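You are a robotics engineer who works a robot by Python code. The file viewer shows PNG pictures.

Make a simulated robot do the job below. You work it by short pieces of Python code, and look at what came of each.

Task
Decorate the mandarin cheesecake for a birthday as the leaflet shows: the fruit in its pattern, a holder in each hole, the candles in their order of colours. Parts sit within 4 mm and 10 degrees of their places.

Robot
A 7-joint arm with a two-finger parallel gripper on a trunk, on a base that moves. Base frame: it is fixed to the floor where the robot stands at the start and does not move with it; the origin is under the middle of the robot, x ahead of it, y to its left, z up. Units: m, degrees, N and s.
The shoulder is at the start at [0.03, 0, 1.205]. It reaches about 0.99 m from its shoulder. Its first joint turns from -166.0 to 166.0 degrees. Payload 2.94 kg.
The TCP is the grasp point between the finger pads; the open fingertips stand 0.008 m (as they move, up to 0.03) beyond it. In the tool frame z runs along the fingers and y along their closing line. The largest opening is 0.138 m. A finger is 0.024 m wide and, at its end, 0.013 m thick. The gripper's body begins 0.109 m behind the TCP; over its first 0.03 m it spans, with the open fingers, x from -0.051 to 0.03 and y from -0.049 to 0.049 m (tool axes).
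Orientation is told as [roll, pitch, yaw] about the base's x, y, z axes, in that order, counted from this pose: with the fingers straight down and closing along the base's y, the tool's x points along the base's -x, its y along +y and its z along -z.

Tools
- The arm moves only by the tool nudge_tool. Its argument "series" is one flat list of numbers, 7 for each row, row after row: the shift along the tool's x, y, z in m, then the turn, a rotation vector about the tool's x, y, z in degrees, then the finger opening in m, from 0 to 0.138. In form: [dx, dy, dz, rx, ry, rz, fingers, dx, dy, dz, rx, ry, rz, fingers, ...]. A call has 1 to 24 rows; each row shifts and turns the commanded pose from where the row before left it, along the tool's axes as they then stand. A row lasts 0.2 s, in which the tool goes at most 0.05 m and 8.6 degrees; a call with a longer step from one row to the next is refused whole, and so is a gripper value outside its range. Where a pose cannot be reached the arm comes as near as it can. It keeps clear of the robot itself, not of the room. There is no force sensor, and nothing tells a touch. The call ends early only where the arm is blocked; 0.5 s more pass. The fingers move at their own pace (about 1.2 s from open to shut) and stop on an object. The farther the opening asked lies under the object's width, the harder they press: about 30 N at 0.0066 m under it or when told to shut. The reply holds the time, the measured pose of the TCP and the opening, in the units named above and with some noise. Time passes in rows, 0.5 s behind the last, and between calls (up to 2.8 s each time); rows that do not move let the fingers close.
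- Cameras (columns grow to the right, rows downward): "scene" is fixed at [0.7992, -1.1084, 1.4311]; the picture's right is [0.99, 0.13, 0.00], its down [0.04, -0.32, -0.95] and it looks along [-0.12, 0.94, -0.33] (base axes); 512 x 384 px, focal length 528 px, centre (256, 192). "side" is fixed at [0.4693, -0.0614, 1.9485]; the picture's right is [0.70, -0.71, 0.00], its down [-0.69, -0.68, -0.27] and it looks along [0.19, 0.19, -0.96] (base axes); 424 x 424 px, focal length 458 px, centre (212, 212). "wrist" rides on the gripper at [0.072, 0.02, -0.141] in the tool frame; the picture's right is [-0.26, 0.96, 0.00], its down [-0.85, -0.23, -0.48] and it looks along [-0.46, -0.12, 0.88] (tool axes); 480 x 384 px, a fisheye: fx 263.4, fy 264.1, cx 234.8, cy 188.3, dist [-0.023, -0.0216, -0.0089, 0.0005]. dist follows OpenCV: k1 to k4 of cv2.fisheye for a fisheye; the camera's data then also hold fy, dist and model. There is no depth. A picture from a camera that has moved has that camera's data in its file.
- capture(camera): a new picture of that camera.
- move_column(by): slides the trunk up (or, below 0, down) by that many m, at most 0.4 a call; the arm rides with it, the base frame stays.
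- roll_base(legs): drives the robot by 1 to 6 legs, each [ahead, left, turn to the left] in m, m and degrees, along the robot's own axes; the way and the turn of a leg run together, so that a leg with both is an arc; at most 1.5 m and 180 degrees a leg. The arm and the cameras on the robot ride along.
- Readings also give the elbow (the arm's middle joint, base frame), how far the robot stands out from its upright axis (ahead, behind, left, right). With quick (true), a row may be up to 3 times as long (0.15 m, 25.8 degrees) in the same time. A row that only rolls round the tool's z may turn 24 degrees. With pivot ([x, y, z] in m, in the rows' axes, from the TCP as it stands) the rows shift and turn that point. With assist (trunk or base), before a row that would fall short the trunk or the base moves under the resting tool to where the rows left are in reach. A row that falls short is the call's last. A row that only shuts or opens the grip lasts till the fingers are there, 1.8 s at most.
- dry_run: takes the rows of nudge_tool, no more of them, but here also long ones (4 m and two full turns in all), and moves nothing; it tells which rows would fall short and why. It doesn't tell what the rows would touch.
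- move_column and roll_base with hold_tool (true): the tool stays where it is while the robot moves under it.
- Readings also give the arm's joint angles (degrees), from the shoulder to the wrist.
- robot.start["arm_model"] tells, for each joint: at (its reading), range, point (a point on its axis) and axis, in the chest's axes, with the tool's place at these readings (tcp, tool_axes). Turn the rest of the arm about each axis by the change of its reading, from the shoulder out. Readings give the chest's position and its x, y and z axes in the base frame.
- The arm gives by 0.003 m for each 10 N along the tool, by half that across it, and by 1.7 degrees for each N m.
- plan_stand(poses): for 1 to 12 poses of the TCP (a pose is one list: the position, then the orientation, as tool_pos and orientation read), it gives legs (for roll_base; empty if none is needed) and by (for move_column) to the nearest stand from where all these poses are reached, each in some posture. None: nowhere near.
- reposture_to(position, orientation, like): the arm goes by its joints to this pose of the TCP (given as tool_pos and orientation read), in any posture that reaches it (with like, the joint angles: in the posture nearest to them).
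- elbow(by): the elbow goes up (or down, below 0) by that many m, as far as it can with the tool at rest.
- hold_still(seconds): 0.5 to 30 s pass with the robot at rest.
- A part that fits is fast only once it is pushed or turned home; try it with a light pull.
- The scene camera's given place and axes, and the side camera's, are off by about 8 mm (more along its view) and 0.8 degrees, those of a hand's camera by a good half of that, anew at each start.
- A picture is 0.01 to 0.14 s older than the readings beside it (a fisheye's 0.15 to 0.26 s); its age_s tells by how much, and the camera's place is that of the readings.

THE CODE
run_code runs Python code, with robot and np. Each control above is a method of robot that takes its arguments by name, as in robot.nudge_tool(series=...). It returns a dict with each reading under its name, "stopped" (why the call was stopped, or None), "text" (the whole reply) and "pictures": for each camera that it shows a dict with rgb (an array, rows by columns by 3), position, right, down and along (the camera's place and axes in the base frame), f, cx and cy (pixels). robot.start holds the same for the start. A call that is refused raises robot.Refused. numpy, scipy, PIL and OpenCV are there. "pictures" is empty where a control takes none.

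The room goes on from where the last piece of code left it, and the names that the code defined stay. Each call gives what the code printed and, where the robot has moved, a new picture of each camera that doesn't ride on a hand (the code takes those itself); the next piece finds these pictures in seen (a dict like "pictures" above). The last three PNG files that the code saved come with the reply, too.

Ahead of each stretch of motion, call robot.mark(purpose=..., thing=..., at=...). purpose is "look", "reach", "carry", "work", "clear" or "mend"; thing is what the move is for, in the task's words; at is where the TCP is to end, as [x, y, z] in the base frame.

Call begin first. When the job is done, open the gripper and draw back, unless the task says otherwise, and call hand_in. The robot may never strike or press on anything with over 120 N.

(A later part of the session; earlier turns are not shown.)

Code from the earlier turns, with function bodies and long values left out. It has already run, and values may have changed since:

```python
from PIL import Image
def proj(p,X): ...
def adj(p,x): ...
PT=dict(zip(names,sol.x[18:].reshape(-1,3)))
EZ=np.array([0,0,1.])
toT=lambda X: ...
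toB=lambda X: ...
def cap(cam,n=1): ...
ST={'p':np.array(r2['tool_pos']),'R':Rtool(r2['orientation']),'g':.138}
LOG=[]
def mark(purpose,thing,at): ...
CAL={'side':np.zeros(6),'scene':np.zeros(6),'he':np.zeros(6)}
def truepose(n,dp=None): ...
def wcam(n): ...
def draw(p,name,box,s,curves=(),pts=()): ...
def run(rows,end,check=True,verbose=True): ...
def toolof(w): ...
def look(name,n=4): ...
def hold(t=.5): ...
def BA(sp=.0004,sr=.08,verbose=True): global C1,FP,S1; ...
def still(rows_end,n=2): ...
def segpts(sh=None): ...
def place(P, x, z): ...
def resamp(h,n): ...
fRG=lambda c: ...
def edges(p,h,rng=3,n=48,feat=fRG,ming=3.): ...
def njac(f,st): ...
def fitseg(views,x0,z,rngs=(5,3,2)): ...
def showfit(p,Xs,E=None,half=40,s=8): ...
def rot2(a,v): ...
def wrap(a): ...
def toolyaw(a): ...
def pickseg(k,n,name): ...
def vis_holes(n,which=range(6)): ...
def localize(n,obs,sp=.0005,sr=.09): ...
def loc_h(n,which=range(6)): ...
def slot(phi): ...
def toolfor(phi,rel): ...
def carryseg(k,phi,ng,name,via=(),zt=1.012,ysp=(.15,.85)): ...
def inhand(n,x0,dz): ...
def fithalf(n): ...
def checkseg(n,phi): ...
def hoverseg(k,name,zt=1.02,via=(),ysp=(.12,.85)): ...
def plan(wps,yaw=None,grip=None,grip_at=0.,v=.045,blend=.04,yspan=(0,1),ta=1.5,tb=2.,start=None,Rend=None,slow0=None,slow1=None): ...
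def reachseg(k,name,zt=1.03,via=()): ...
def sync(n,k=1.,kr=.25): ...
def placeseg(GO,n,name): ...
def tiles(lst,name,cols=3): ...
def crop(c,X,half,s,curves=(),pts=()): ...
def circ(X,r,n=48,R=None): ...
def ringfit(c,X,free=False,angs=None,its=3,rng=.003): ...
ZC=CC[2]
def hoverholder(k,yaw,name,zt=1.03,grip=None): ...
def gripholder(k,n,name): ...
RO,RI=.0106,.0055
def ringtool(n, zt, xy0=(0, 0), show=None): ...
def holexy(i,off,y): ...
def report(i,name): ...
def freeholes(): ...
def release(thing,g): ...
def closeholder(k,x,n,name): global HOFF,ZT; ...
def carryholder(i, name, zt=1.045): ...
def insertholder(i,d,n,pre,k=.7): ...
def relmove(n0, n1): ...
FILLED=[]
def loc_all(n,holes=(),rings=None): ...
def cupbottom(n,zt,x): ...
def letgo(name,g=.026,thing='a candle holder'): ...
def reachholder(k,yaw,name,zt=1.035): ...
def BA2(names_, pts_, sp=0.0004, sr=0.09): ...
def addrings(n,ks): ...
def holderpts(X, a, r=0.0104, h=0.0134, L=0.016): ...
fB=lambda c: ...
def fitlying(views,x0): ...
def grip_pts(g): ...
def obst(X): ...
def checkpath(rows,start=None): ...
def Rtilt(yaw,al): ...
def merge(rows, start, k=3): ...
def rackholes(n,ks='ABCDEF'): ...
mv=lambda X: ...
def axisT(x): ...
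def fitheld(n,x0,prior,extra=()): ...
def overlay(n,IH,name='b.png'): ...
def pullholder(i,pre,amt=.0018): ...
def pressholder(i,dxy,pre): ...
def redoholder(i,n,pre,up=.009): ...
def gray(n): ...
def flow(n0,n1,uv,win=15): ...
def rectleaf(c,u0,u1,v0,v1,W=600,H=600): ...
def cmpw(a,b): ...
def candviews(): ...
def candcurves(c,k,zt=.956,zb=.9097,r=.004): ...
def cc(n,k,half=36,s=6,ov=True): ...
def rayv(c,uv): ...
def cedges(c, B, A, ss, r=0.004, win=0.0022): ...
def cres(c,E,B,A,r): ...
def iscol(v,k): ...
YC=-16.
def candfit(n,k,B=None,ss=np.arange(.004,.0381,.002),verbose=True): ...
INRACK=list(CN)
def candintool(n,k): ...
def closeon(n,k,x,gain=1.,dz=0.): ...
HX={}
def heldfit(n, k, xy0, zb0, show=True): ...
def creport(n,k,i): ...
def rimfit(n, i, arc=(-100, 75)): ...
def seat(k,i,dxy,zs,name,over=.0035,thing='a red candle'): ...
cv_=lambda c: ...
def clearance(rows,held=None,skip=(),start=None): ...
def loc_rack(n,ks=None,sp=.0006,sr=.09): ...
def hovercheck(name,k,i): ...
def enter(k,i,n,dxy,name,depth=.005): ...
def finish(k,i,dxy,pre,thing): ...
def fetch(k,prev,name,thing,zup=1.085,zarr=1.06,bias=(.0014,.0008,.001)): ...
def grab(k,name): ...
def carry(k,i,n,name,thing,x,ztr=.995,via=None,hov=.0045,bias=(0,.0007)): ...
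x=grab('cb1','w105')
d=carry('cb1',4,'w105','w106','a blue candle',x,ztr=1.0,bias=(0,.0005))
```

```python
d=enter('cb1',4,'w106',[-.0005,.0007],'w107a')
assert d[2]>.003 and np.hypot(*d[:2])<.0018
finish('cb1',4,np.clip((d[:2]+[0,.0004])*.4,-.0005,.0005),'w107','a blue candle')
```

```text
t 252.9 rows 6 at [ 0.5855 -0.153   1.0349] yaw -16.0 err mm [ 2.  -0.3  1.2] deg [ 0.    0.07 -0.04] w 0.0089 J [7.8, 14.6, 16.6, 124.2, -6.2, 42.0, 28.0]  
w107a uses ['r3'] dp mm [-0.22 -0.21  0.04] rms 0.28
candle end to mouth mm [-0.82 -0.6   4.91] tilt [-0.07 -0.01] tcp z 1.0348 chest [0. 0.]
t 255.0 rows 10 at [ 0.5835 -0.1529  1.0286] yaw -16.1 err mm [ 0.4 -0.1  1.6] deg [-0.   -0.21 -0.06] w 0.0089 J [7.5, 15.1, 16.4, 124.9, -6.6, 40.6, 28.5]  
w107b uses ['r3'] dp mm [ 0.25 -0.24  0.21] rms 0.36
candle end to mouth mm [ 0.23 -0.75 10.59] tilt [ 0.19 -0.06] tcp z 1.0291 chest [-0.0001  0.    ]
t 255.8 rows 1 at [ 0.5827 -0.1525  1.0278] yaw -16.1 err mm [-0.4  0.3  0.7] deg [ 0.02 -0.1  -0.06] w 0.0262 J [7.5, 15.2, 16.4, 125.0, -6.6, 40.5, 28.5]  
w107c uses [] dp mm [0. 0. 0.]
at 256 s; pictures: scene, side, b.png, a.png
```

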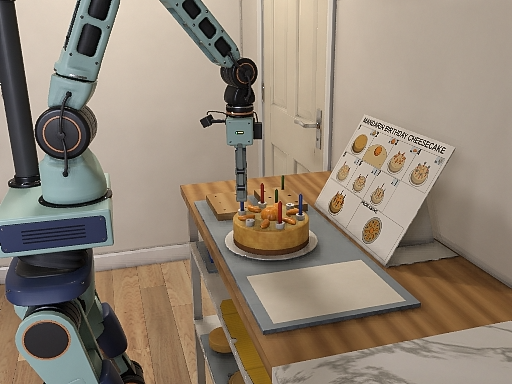

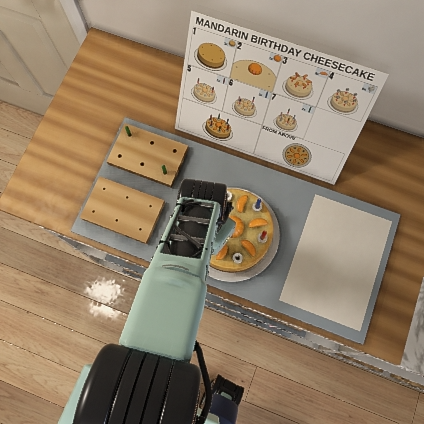

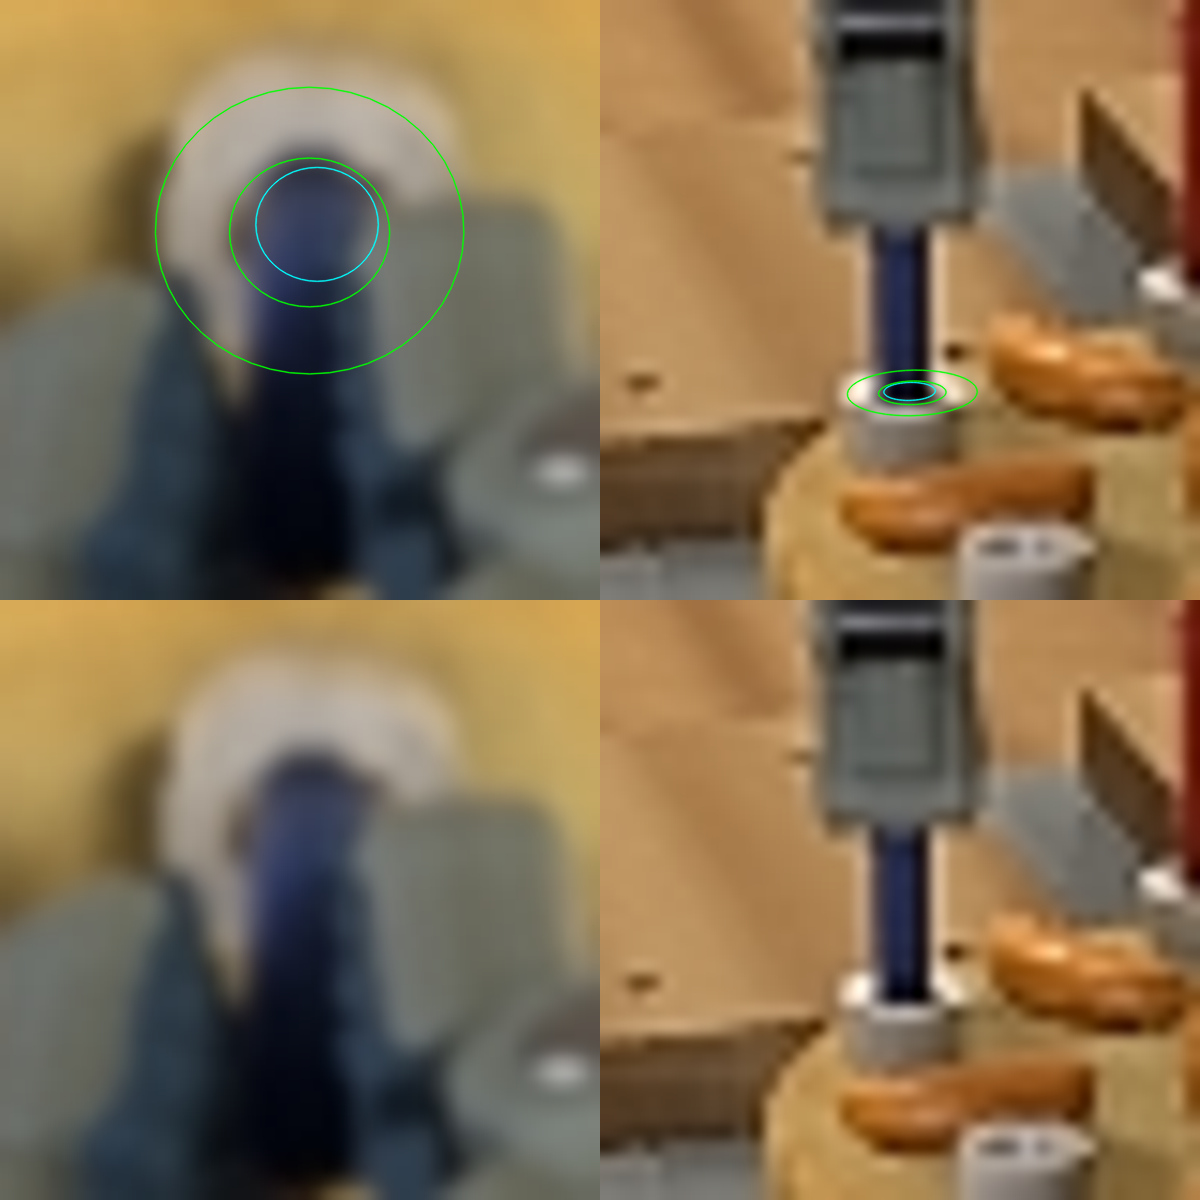

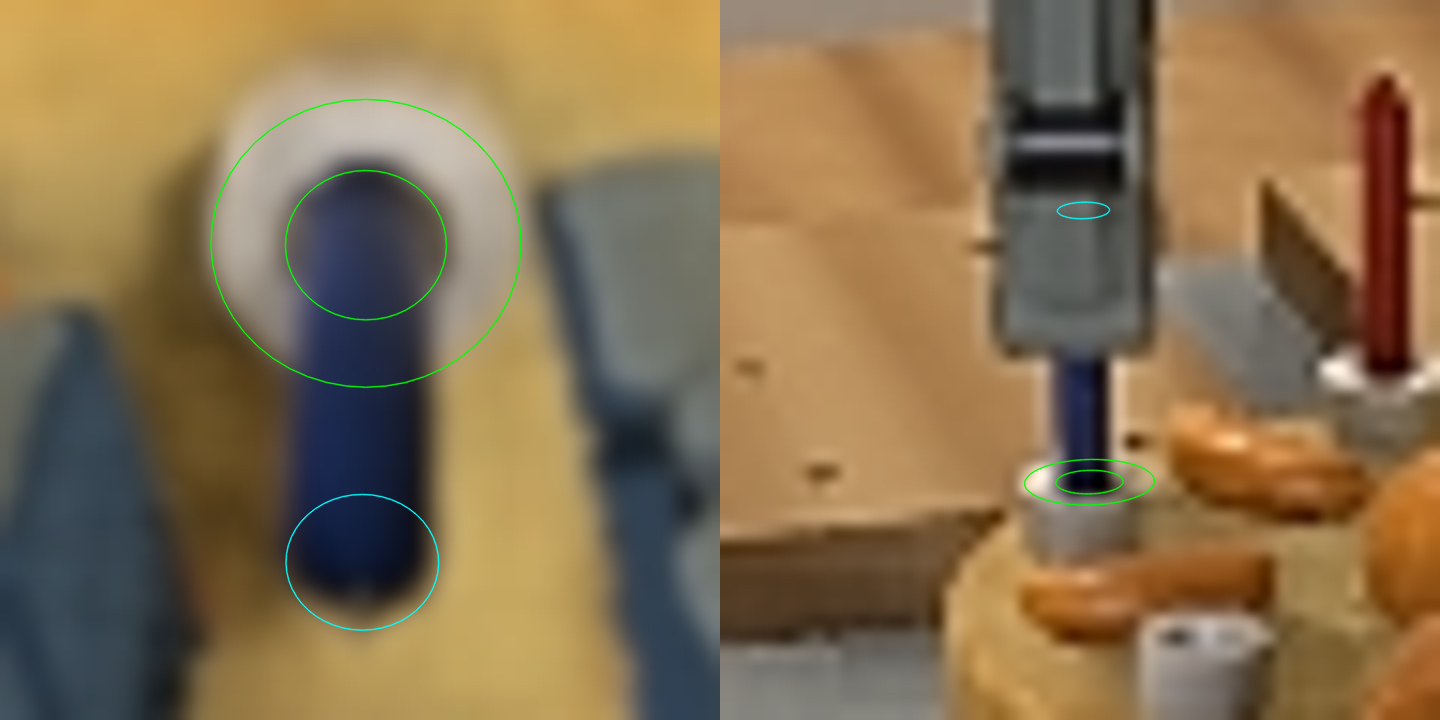

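```python
x=fetch('cg0','w107c','w108','a green candle',bias=(.001,.0006,.0003))
Cn=adj(cap('scene',8),CAL['scene'])
def allcv(c,ids): 
    out=[]
    for i in ids:
        r=PT['h%d'%i]+EZ*.0131; out+=[(proj(c,circ(r+EZ*.0468,.0042)),(0,255,255)),(proj(c,circ(r,RO)),(0,255,0)),(proj(c,np.array([r,r+EZ*.0513])),(255,255,0))]
    return out
Image.fromarray(draw(Cn,None,(228,178,316,240),16,allcv(Cn,FILLED))).save('c.png')
```

```text
19
{'P2': 83, 'P5': 29, 'P1': 118, 'P4': 8, 'cg0': 7, 'cg1': 79, 'cake': 34, 'leaf': 68}
t 259.7 rows 19 at [0.7853 0.1329 0.9622] yaw -16.0 err mm [ 0.1  0.5 -1.5] deg [-0.04 -0.19 -0.01] w 0.0262 J [-23.2, 61.7, 16.5, 54.1, -16.1, 66.0, 52.9]  
w108 uses {'cg0': 20, 'cg1': 26} ['kB', 'kC', 'kE', 'kF', 'ecr0', 'ecr1', 'ecb1'] dp mm [-0.34  0.02  0.29] deg [ 0.01  0.01 -0.1 ] rms 0.31
cg0 in tool mm [-0.21 -0.92 19.69] tilt [ 0.12 -0.08] tcp [0.7842 0.1328 0.9627]
at 260 s; pictures: scene, side, a.png, b.png, c.png
```

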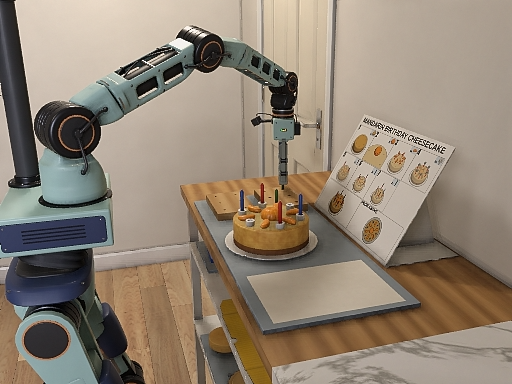

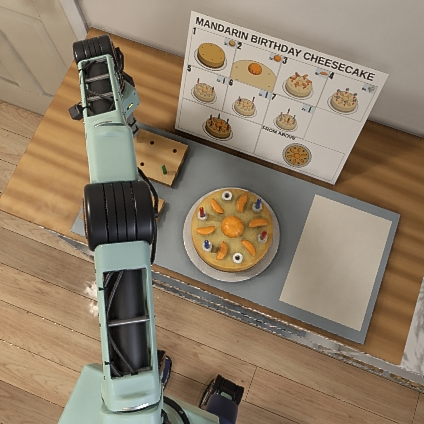

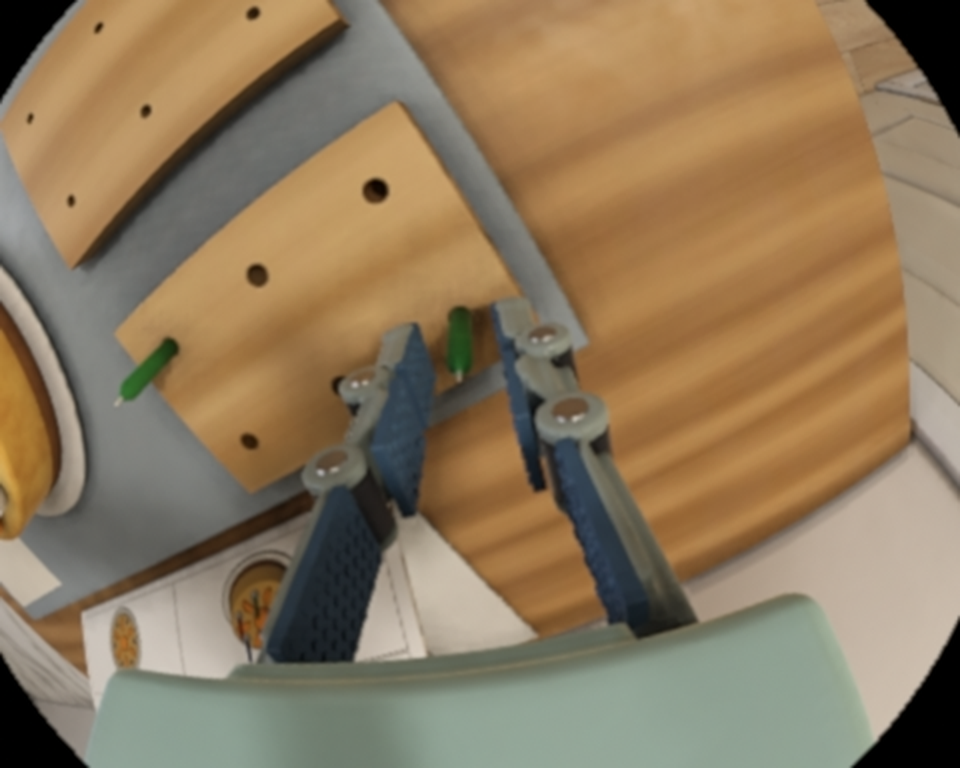

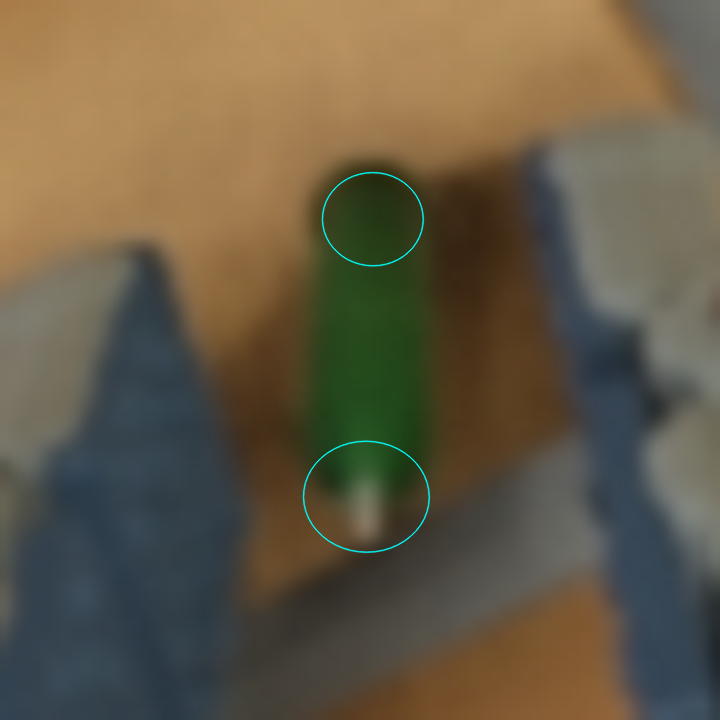

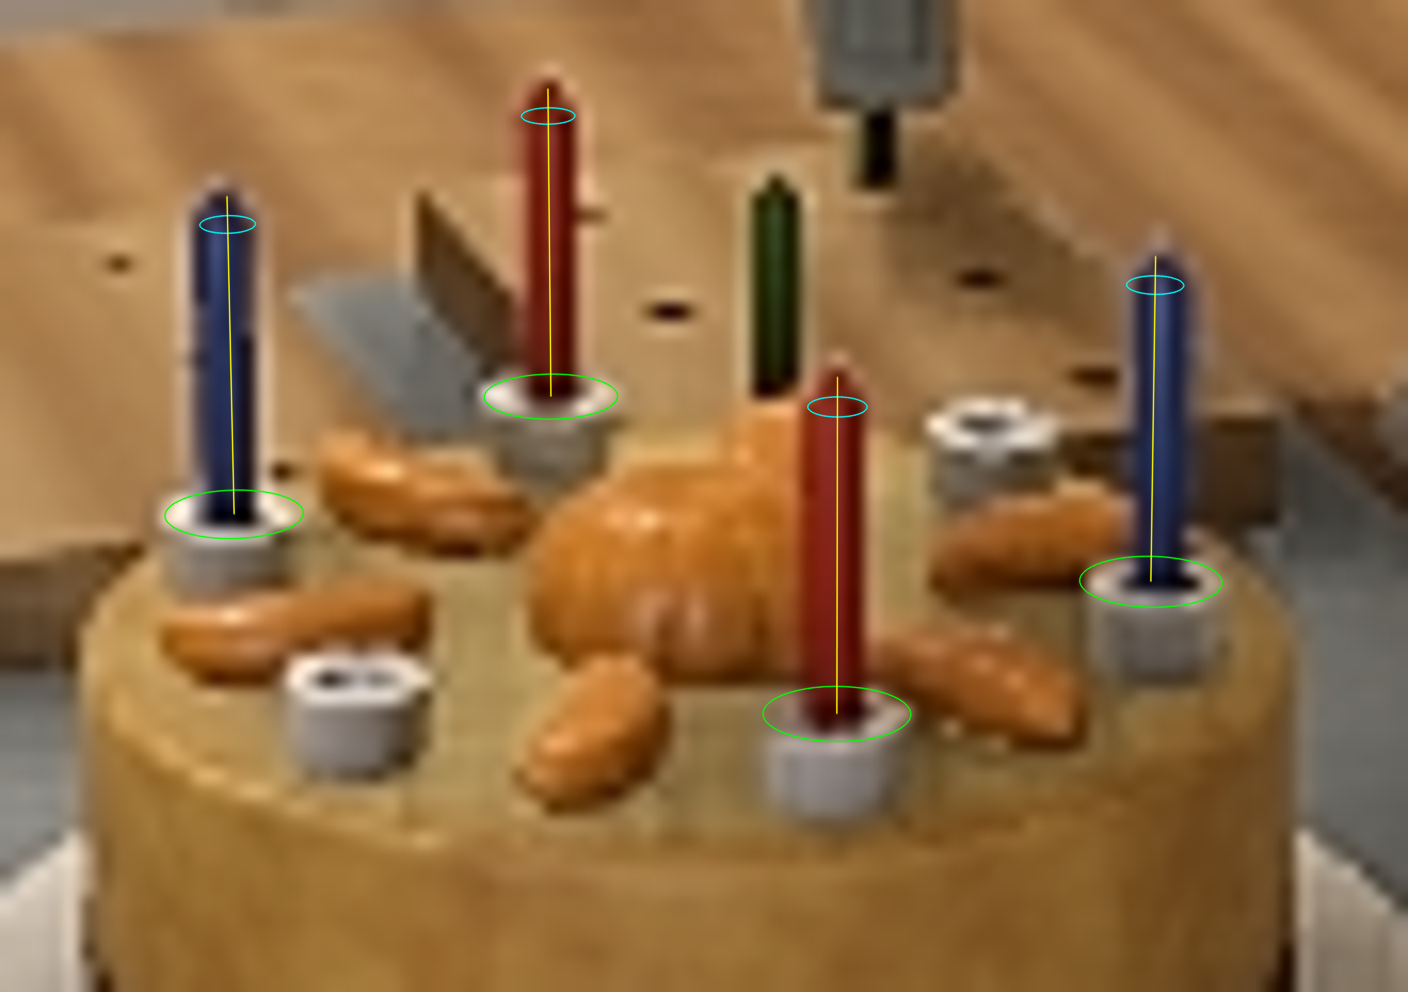

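```python
closeon('w108','cg0',x*np.array([0,1,1]),.75,0.); INRACK.remove('cg0'); look('w109'); loc_rack('w109'); x=candintool('w109','cg0'); assert .007<LOG[-1]['gripper_width']<.0105
d=carry('cg0',0,'w109','w110','a green candle',x,ztr=.995,bias=(-.0003,.0005))
```

```text
t 260.8 rows 2 at [0.7844 0.1327 0.9626] yaw -15.8 err mm [-0.5  1.1 -1.1] deg [ 0.03 -0.01  0.24] w 0.0087 J [-23.1, 61.7, 16.6, 54.1, -16.0, 66.1, 52.6]  
w109 uses {'cg1': 26} ['kB', 'kC', 'kF', 'ecr0', 'ecb0', 'ecr1', 'ecb1'] dp mm [ 0.37 -0.54 -0.07] deg [ 0.02 -0.02 -0.  ] rms 0.34
cg0 in tool mm [ 0.06 -0.47 19.11] tilt [0.02 0.03] tcp [0.7844 0.1322 0.9621]
21
{'P2': 91, 'P5': 51, 'P1': 41, 'P4': 98, 'cg1': 39, 'cake': 2, 'leaf': 62}
t 265.0 rows 21 at [ 0.7071 -0.1531  1.0439] yaw -15.8 err mm [ 0.7 -0.7  2.1] deg [0.1  0.06 0.23] w 0.0087 J [7.7, 30.1, 17.5, 98.8, -10.8, 52.8, 29.0]  
w110 uses ['r3'] dp mm [ 0.41 -0.09 -0.06] rms 0.39
left edge mm [np.float64(4.6), np.float64(4.5), np.float64(4.1), np.float64(3.4), np.float64(3.0), np.float64(3.1), np.float64(3.4), np.float64(3.6), np.float64(3.6), np.float64(3.5)] right [np.float64(-4.2), np.float64(-3.9), np.float64(-3.7), np.float64(-3.4)]
candle end to mouth mm [-0.54  0.23 -6.5 ] tilt [-0.06  0.04] tcp z 1.0438 chest [-0.0001  0.    ]
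at 265 s; pictures: scene, side, b.png, a.png
```

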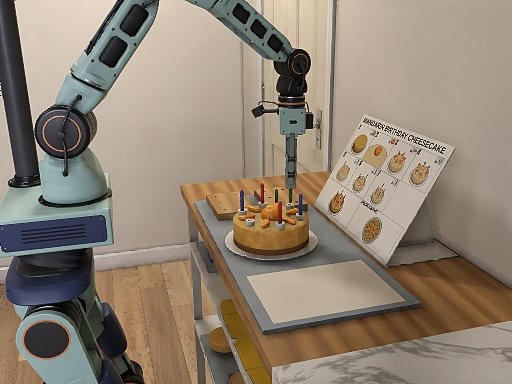

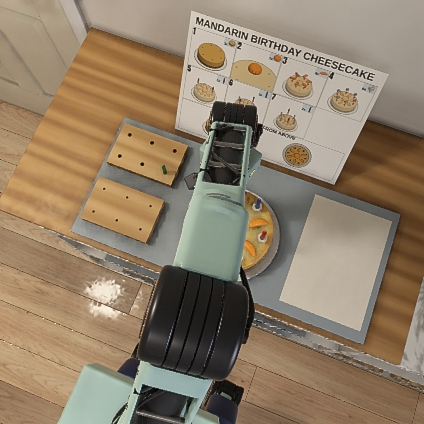

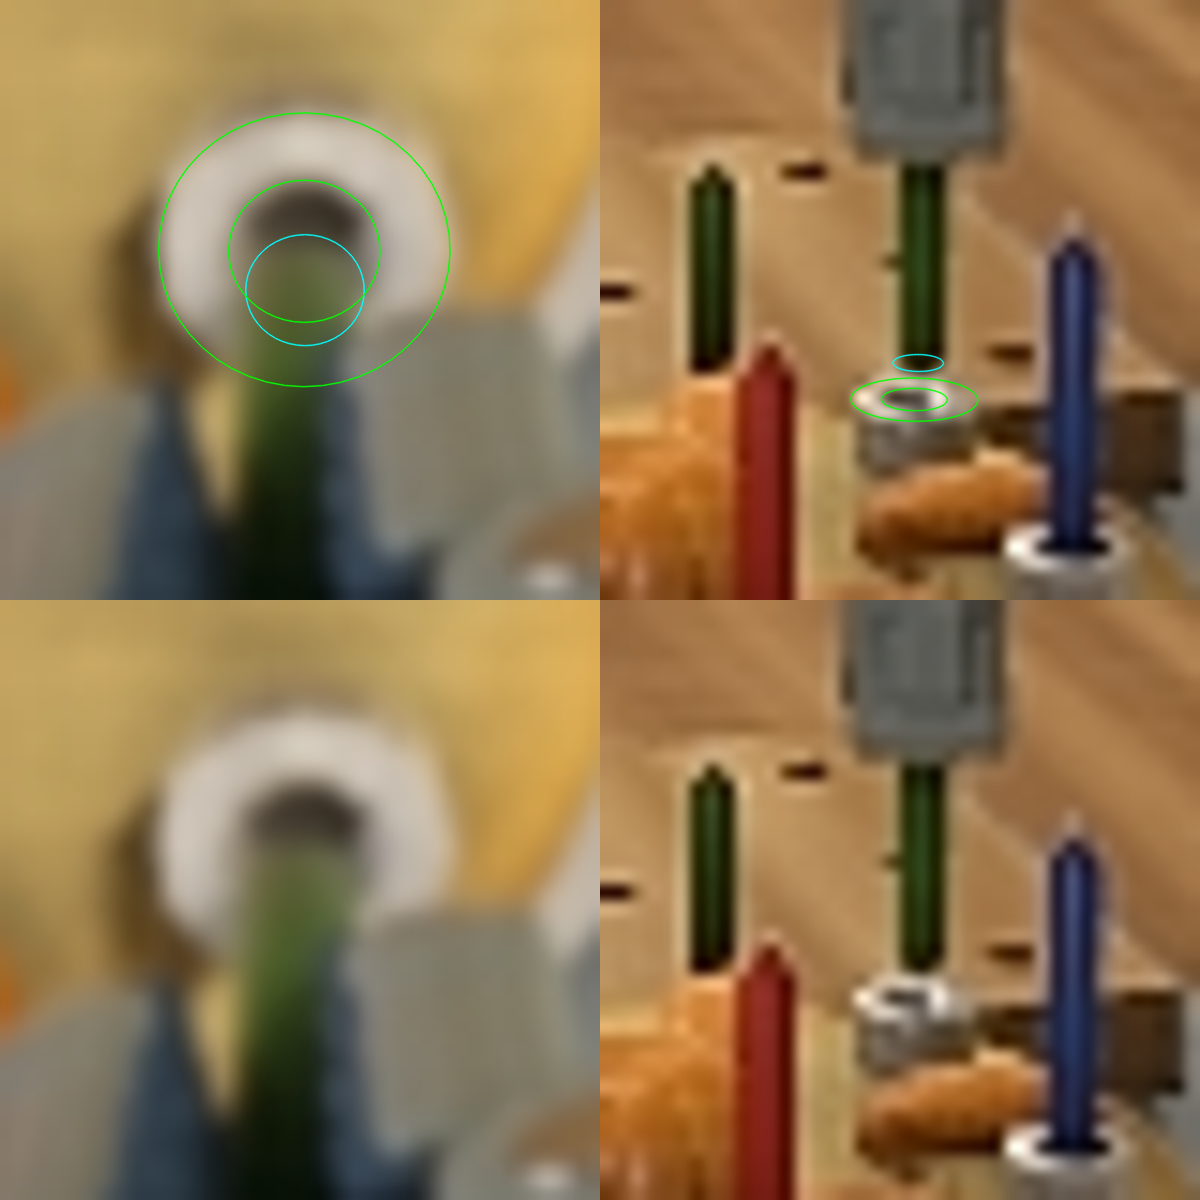

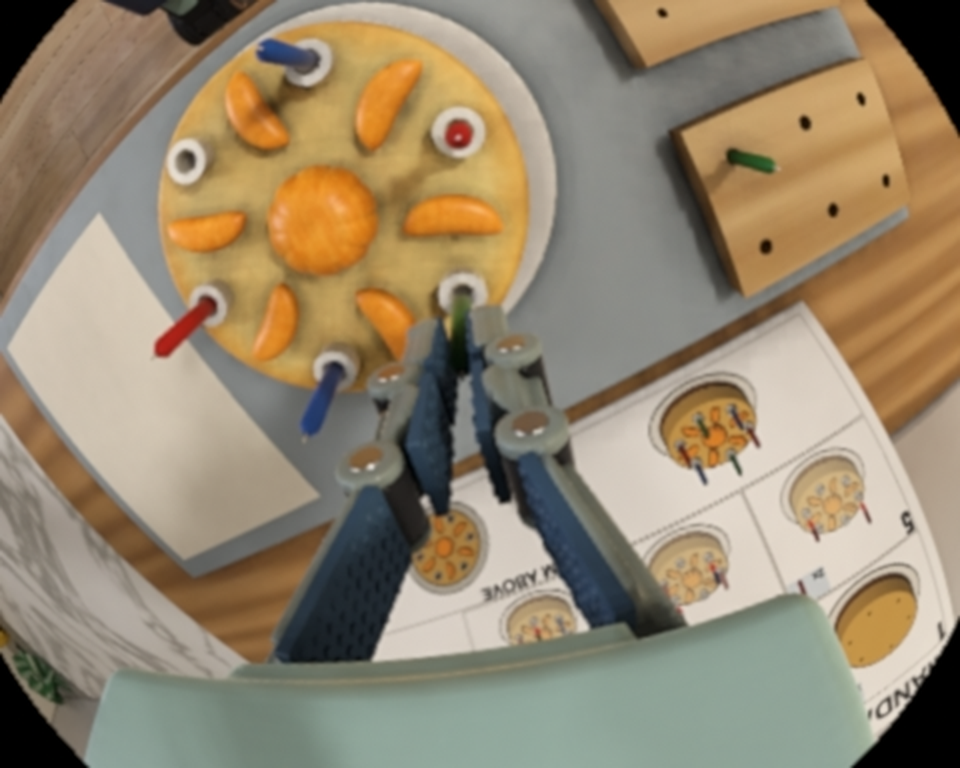

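```python
d=enter('cg0',0,'w110',[-.0007,.0003],'w111a')
assert d[2]>.003 and np.hypot(*d[:2])<.0018
sync('w111a',0,0); off=toT(truepose('w111a')[0]-ST['p'])[2]; print('z offset',off); ST['p']=ST['p']+EZ*np.clip(off*.6,-.001,.0013)
finish('cg0',0,np.clip(d[:2]*.4,-.0005,.0005),'w111','a green candle')
```

```text
t 266.5 rows 7 at [ 0.7041 -0.153   1.0314] yaw -15.8 err mm [-1.6 -0.9  1.2] deg [0.06 0.1  0.23] w 0.0087 J [7.4, 30.8, 17.1, 100.2, -11.2, 50.8, 29.4]  
w111a uses ['r3'] dp mm [ 0.36  0.38 -0.29] rms 0.55
candle end to mouth mm [ 2.66 -0.42  6.24] tilt [-0.07  0.01] tcp z 1.0310 chest [0. 0.]
Traceback (most recent call last):
  File "code147", line 2, in <module>
    assert d[2]>.003 and np.hypot(*d[:2])<.0018
           ^^^^^^^^^^^^^^^^^^^^^^^^^^^^^^^^^^^^
AssertionError
at 267 s; pictures: scene, side, b.png, a.png
```

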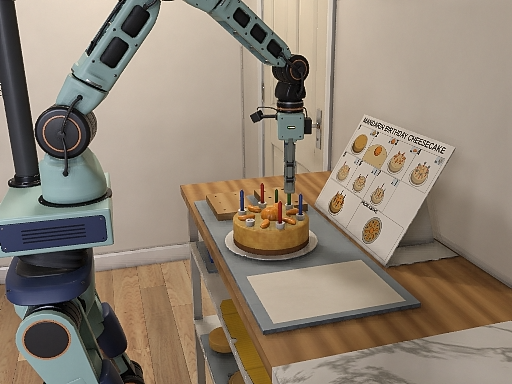

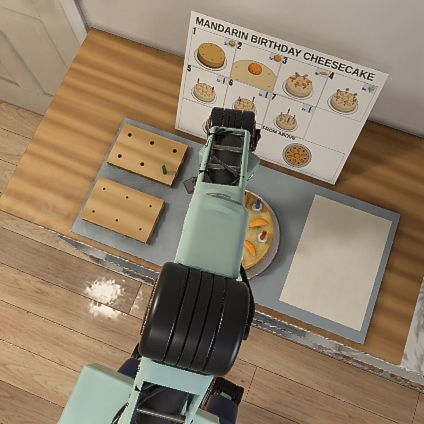

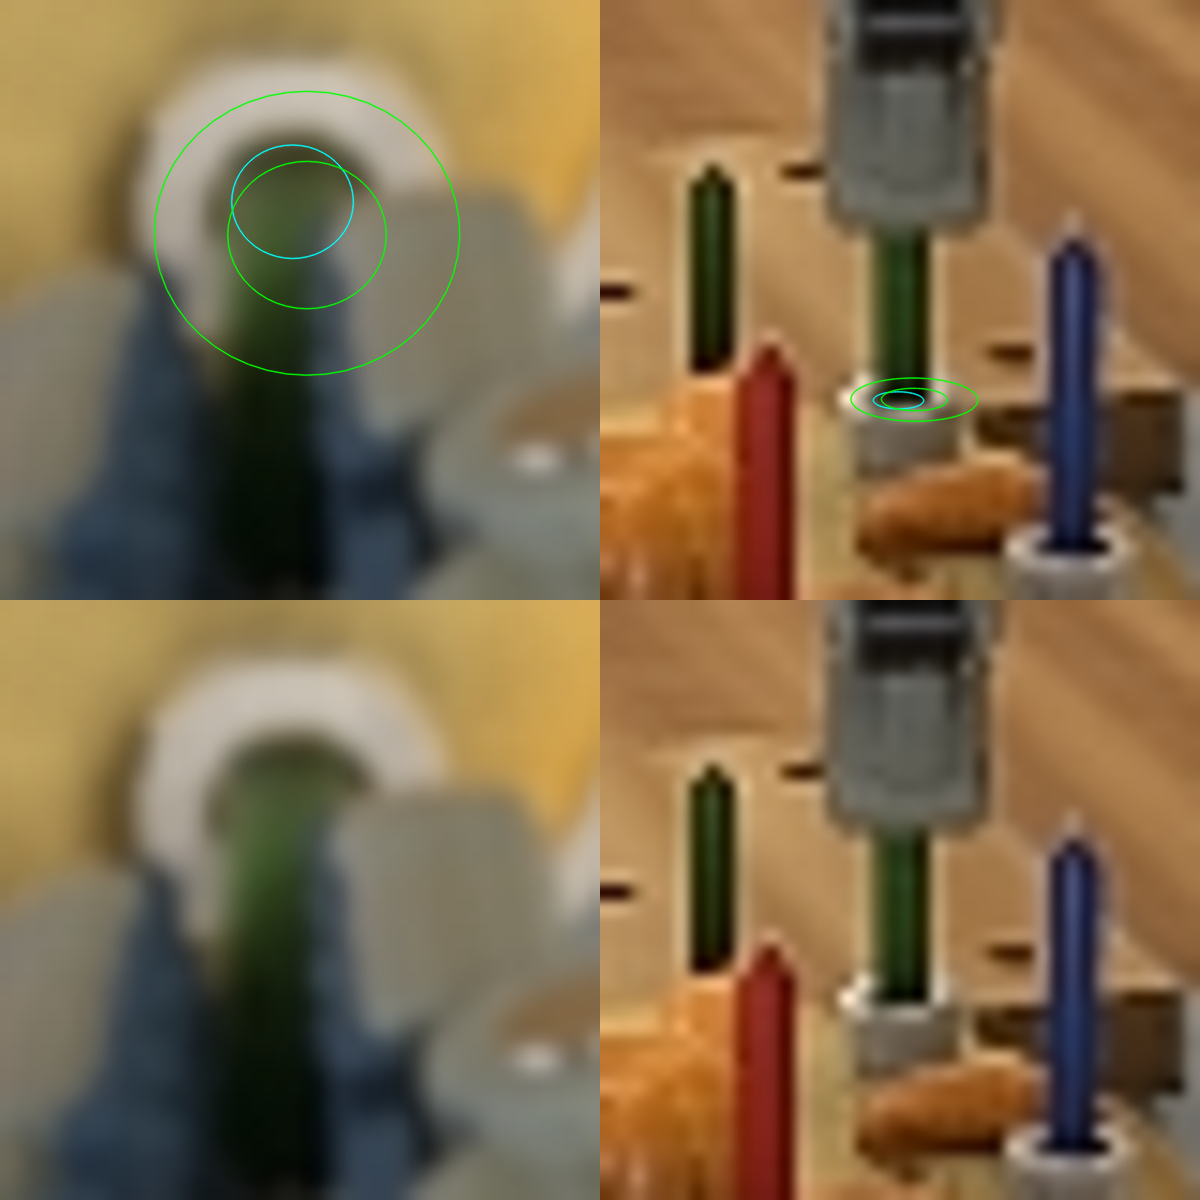

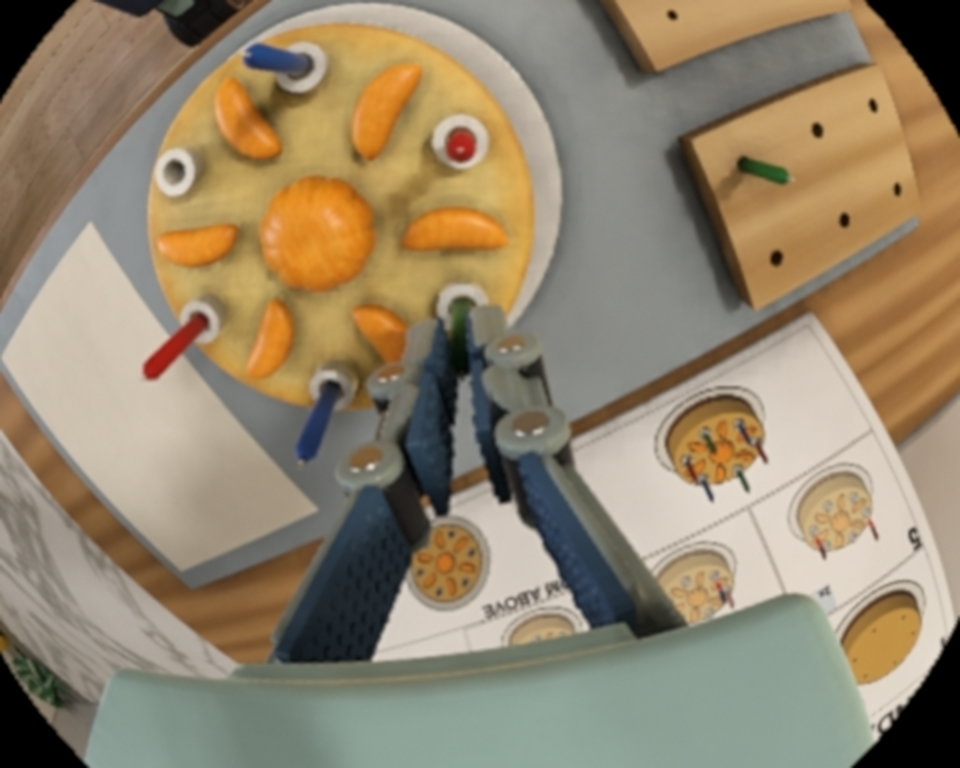

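```python
p0=toT(ST['p']); zs=ZC+.0131-.0117+HX['cg0']['zb']; q=[p0[0]+.0017,p0[1]-.0001]; mark('work','a green candle',[q[0],q[1],zs])
rows,e=still(plan([[q[0],q[1],p0[2]-.0005],[q[0],q[1],zs-.0045]],yaw=YC,v=.003,ta=1,tb=1,blend=.0008),2); r2_,e=plan([[q[0],q[1],zs-.0015]],v=.002,ta=1,tb=1,start=e)
run(*still((rows+r2_,e),1)); look('w111b'); loc_all('w111b'); d=creport('w111b','cg0',0)
```

```text
t 268.9 rows 11 at [ 0.7078 -0.1522  1.0262] yaw -15.7 err mm [ 0.4 -0.1  2.4] deg [-0.07 -0.1   0.25] w 0.0087 J [7.0, 31.6, 16.8, 99.6, -11.5, 50.4, 29.6]  
w111b uses ['r3'] dp mm [ 0.32 -0.1  -0.03] rms 0.30
candle end to mouth mm [-1.43 -0.26 10.93] tilt [ 0.09 -0.13] tcp z 1.0264 chest [-0.0001 -0.0001]
at 269 s; pictures: scene, side, b.png, a.png
```

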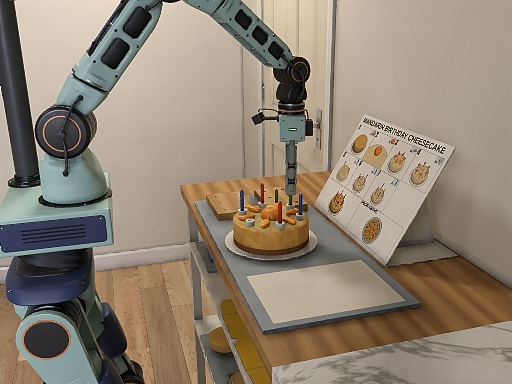

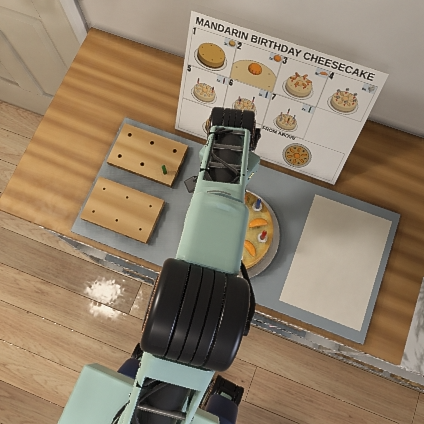

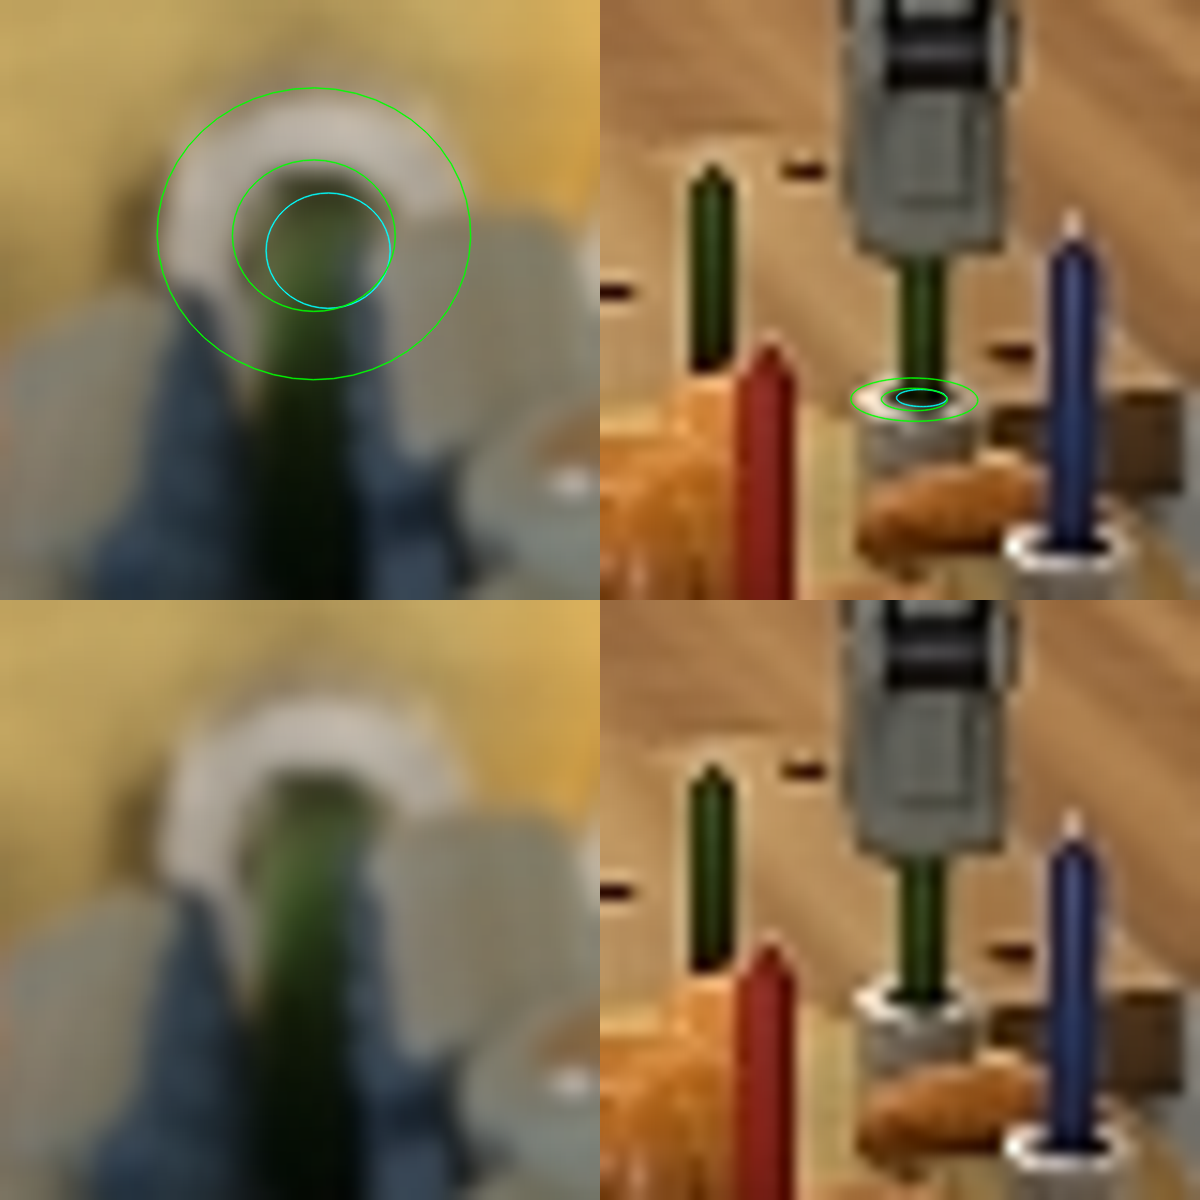

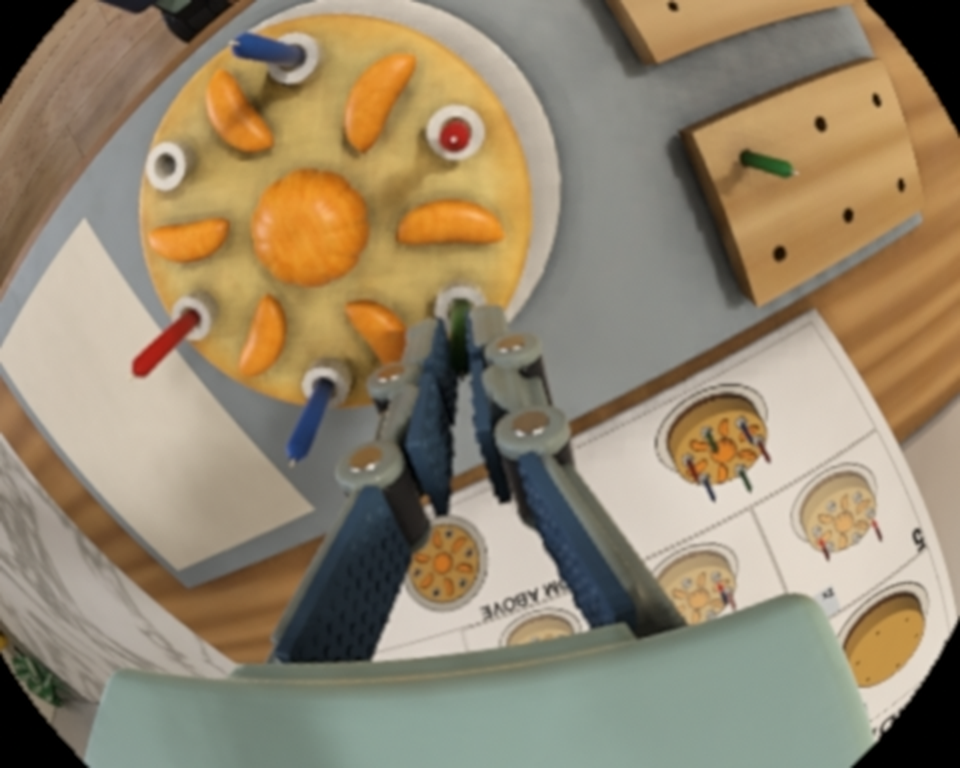

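```python
def letcand(i,name,thing):
    FILLED.append(i); release(thing,.026); look(name,8); loc_all(name)
    c=wcam(name); Cn=adj(cap('scene',8),CAL['scene']); r=PT['h%d'%i]+EZ*.0131
    cv_=lambda c:[(proj(c,circ(r+EZ*.0468,.0042)),(0,255,255)),(proj(c,circ(r,RI)),(0,255,0)),(proj(c,circ(r,RO)),(0,255,0))]
    tiles([crop(c,r+EZ*.02,30,12,cv_(c)),crop(Cn,r+EZ*.02,24,15,cv_(Cn))],'a.png',2)
letcand(0,'w111c','a green candle')
```

```text
t 269.6 rows 1 at [ 0.7082 -0.1521  1.0249] yaw -15.8 err mm [0.8 0.1 1.1] deg [-0.05 -0.09  0.21] w 0.0257 J [7.0, 31.7, 16.8, 99.7, -11.5, 50.2, 29.7]  
w111c uses ['r3'] dp mm [ 0.26  0.17 -0.17] rms 0.33
at 270 s; pictures: scene, side, a.png
```

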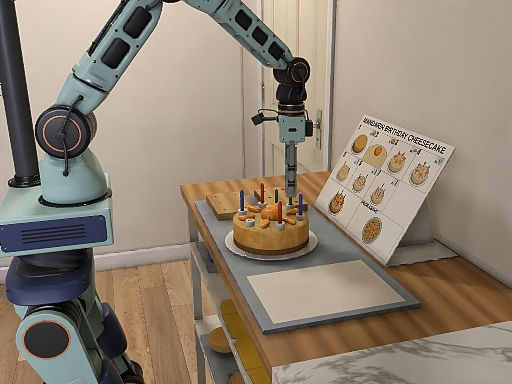

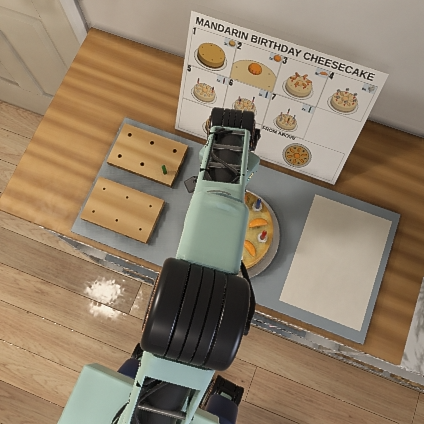

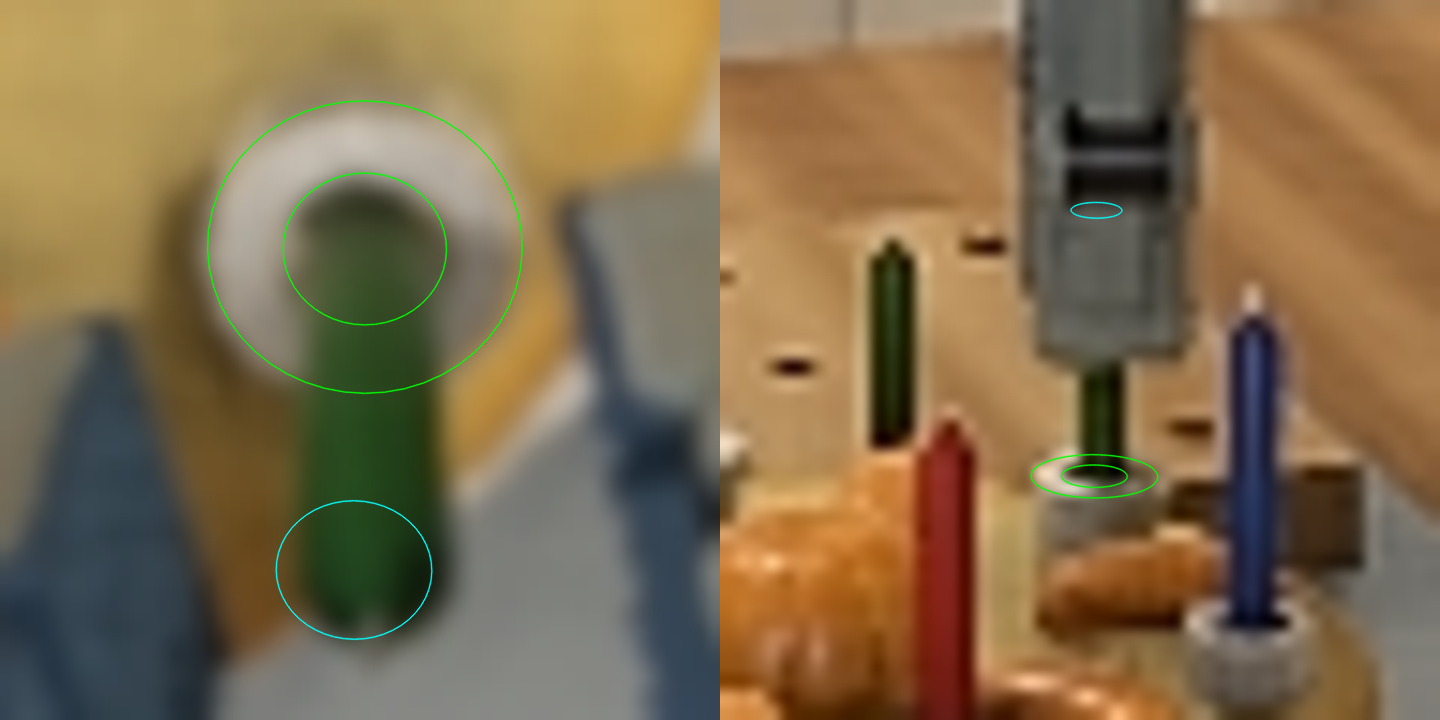

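```python
x=fetch('cg1','w111c','w112','a green candle',zarr=1.065,bias=(.0007,.0002,0.))
```

```text
15
{'P2': 80, 'P5': 49, 'P1': 27, 'P4': 98, 'P0': 7, 'cg1': 8, 'cake': 26, 'leaf': 119}
t 272.7 rows 15 at [0.7263 0.0117 0.9652] yaw -15.8 err mm [ 0.9 -0.3  1.8] deg [-0.07 -0.11  0.21] w 0.0257 J [-11.1, 44.6, 17.0, 87.9, -15.8, 49.8, 48.6]  
w112 uses {'cg1': 16} ['kB', 'kC', 'ecb0', 'ecg0', 'ecr1', 'ecb1'] dp mm [-0.53  0.    0.09] deg [-0.    0.02 -0.05] rms 0.36
cg1 in tool mm [ 0.64 -0.47 21.81] tilt [ 0.07 -0.13] tcp [0.7254 0.0121 0.9648]
at 273 s; pictures: scene, side, a.png, b.png
```

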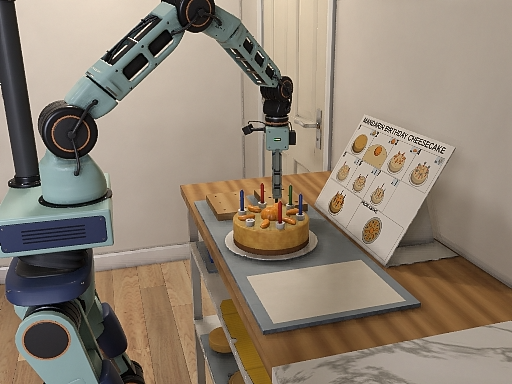

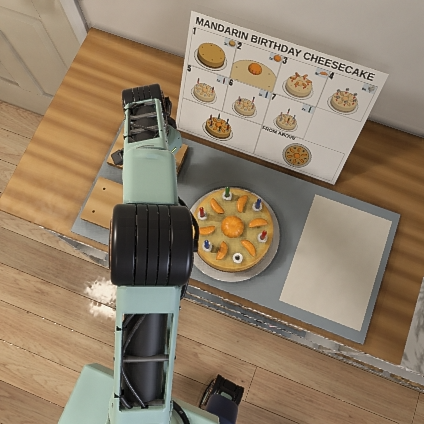

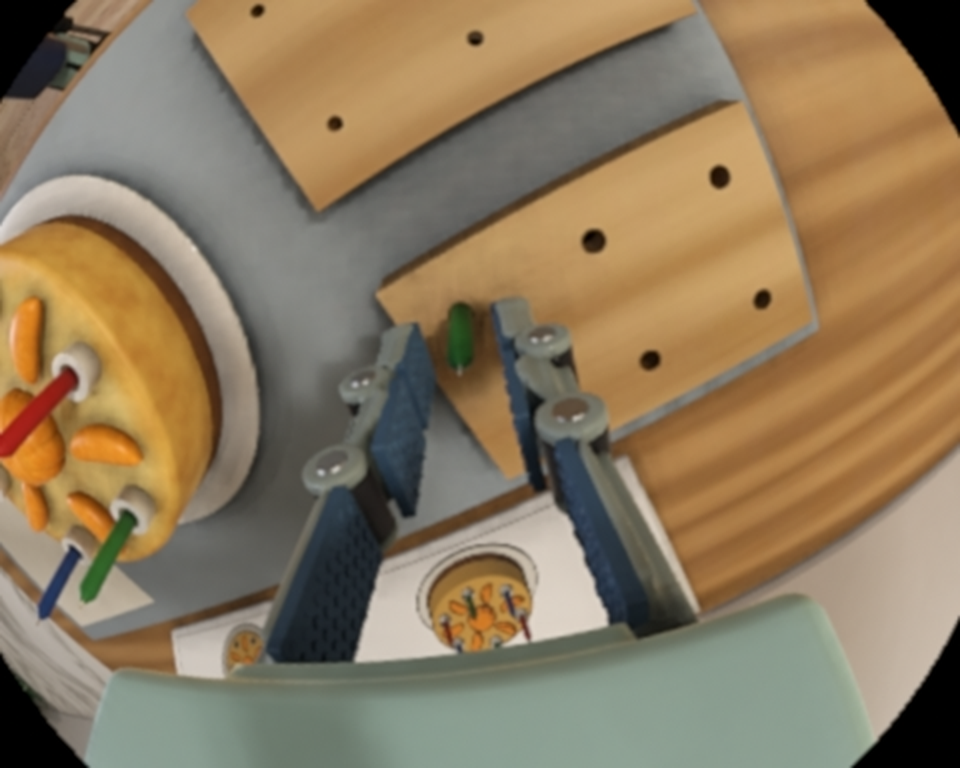

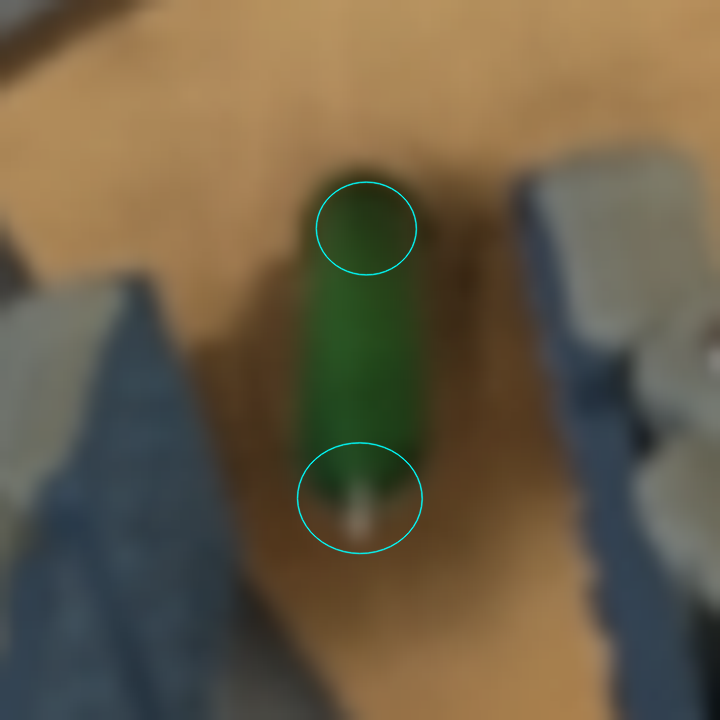

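```python
PT['r3']=toB([.5836,-.2241,.9678])
x=grab('cg1','w113'); d=carry('cg1',3,'w113','w114','a green candle',x,ztr=1.047,bias=(-.0005,.0004))
```

```text
t 273.6 rows 1 at [0.7263 0.0117 0.9651] yaw -15.8 err mm [ 0.9 -0.3  1.7] deg [-0.07 -0.11  0.21] w 0.0086 J [-11.1, 44.6, 17.0, 87.9, -15.8, 49.8, 48.6]  
w113 uses {} ['kB', 'kC', 'ecb0', 'ecg0', 'ecr1', 'ecb1'] dp mm [-0.51  0.01  0.01] deg [-0.01  0.02 -0.05] rms 0.42
cg1 in tool mm [ 0.66 -0.48 21.66] tilt [ 0.07 -0.14] tcp [0.7254 0.0121 0.9647]
23
{'P2': 52, 'P5': 23, 'P1': 99, 'P4': 40, 'P0': 68, 'cake': 5, 'leaf': 114}
t 278.3 rows 23 at [ 0.5829 -0.2248  1.0434] yaw -15.8 err mm [-0.9 -0.9 -0.9] deg [0.04 0.16 0.15] w 0.0086 J [16.3, 13.3, 14.0, 124.1, -4.6, 43.3, 15.6]  
w114 uses [] dp mm [0. 0. 0.] 
left edge mm [np.float64(4.4), np.float64(4.1), np.float64(3.9), np.float64(3.8), np.float64(3.8), np.float64(3.9), np.float64(3.9), np.float64(3.9), np.float64(3.8), np.float64(3.7)] right [np.float64(-4.0), np.float64(-3.9), np.float64(-3.9), np.float64(-3.8)]
candle end to mouth mm [ 1.85  0.78 -3.89] tilt [-0.2  -0.04] tcp z 1.0436 chest [0. 0.]
at 278 s; pictures: scene, side, b.png, a.png
```

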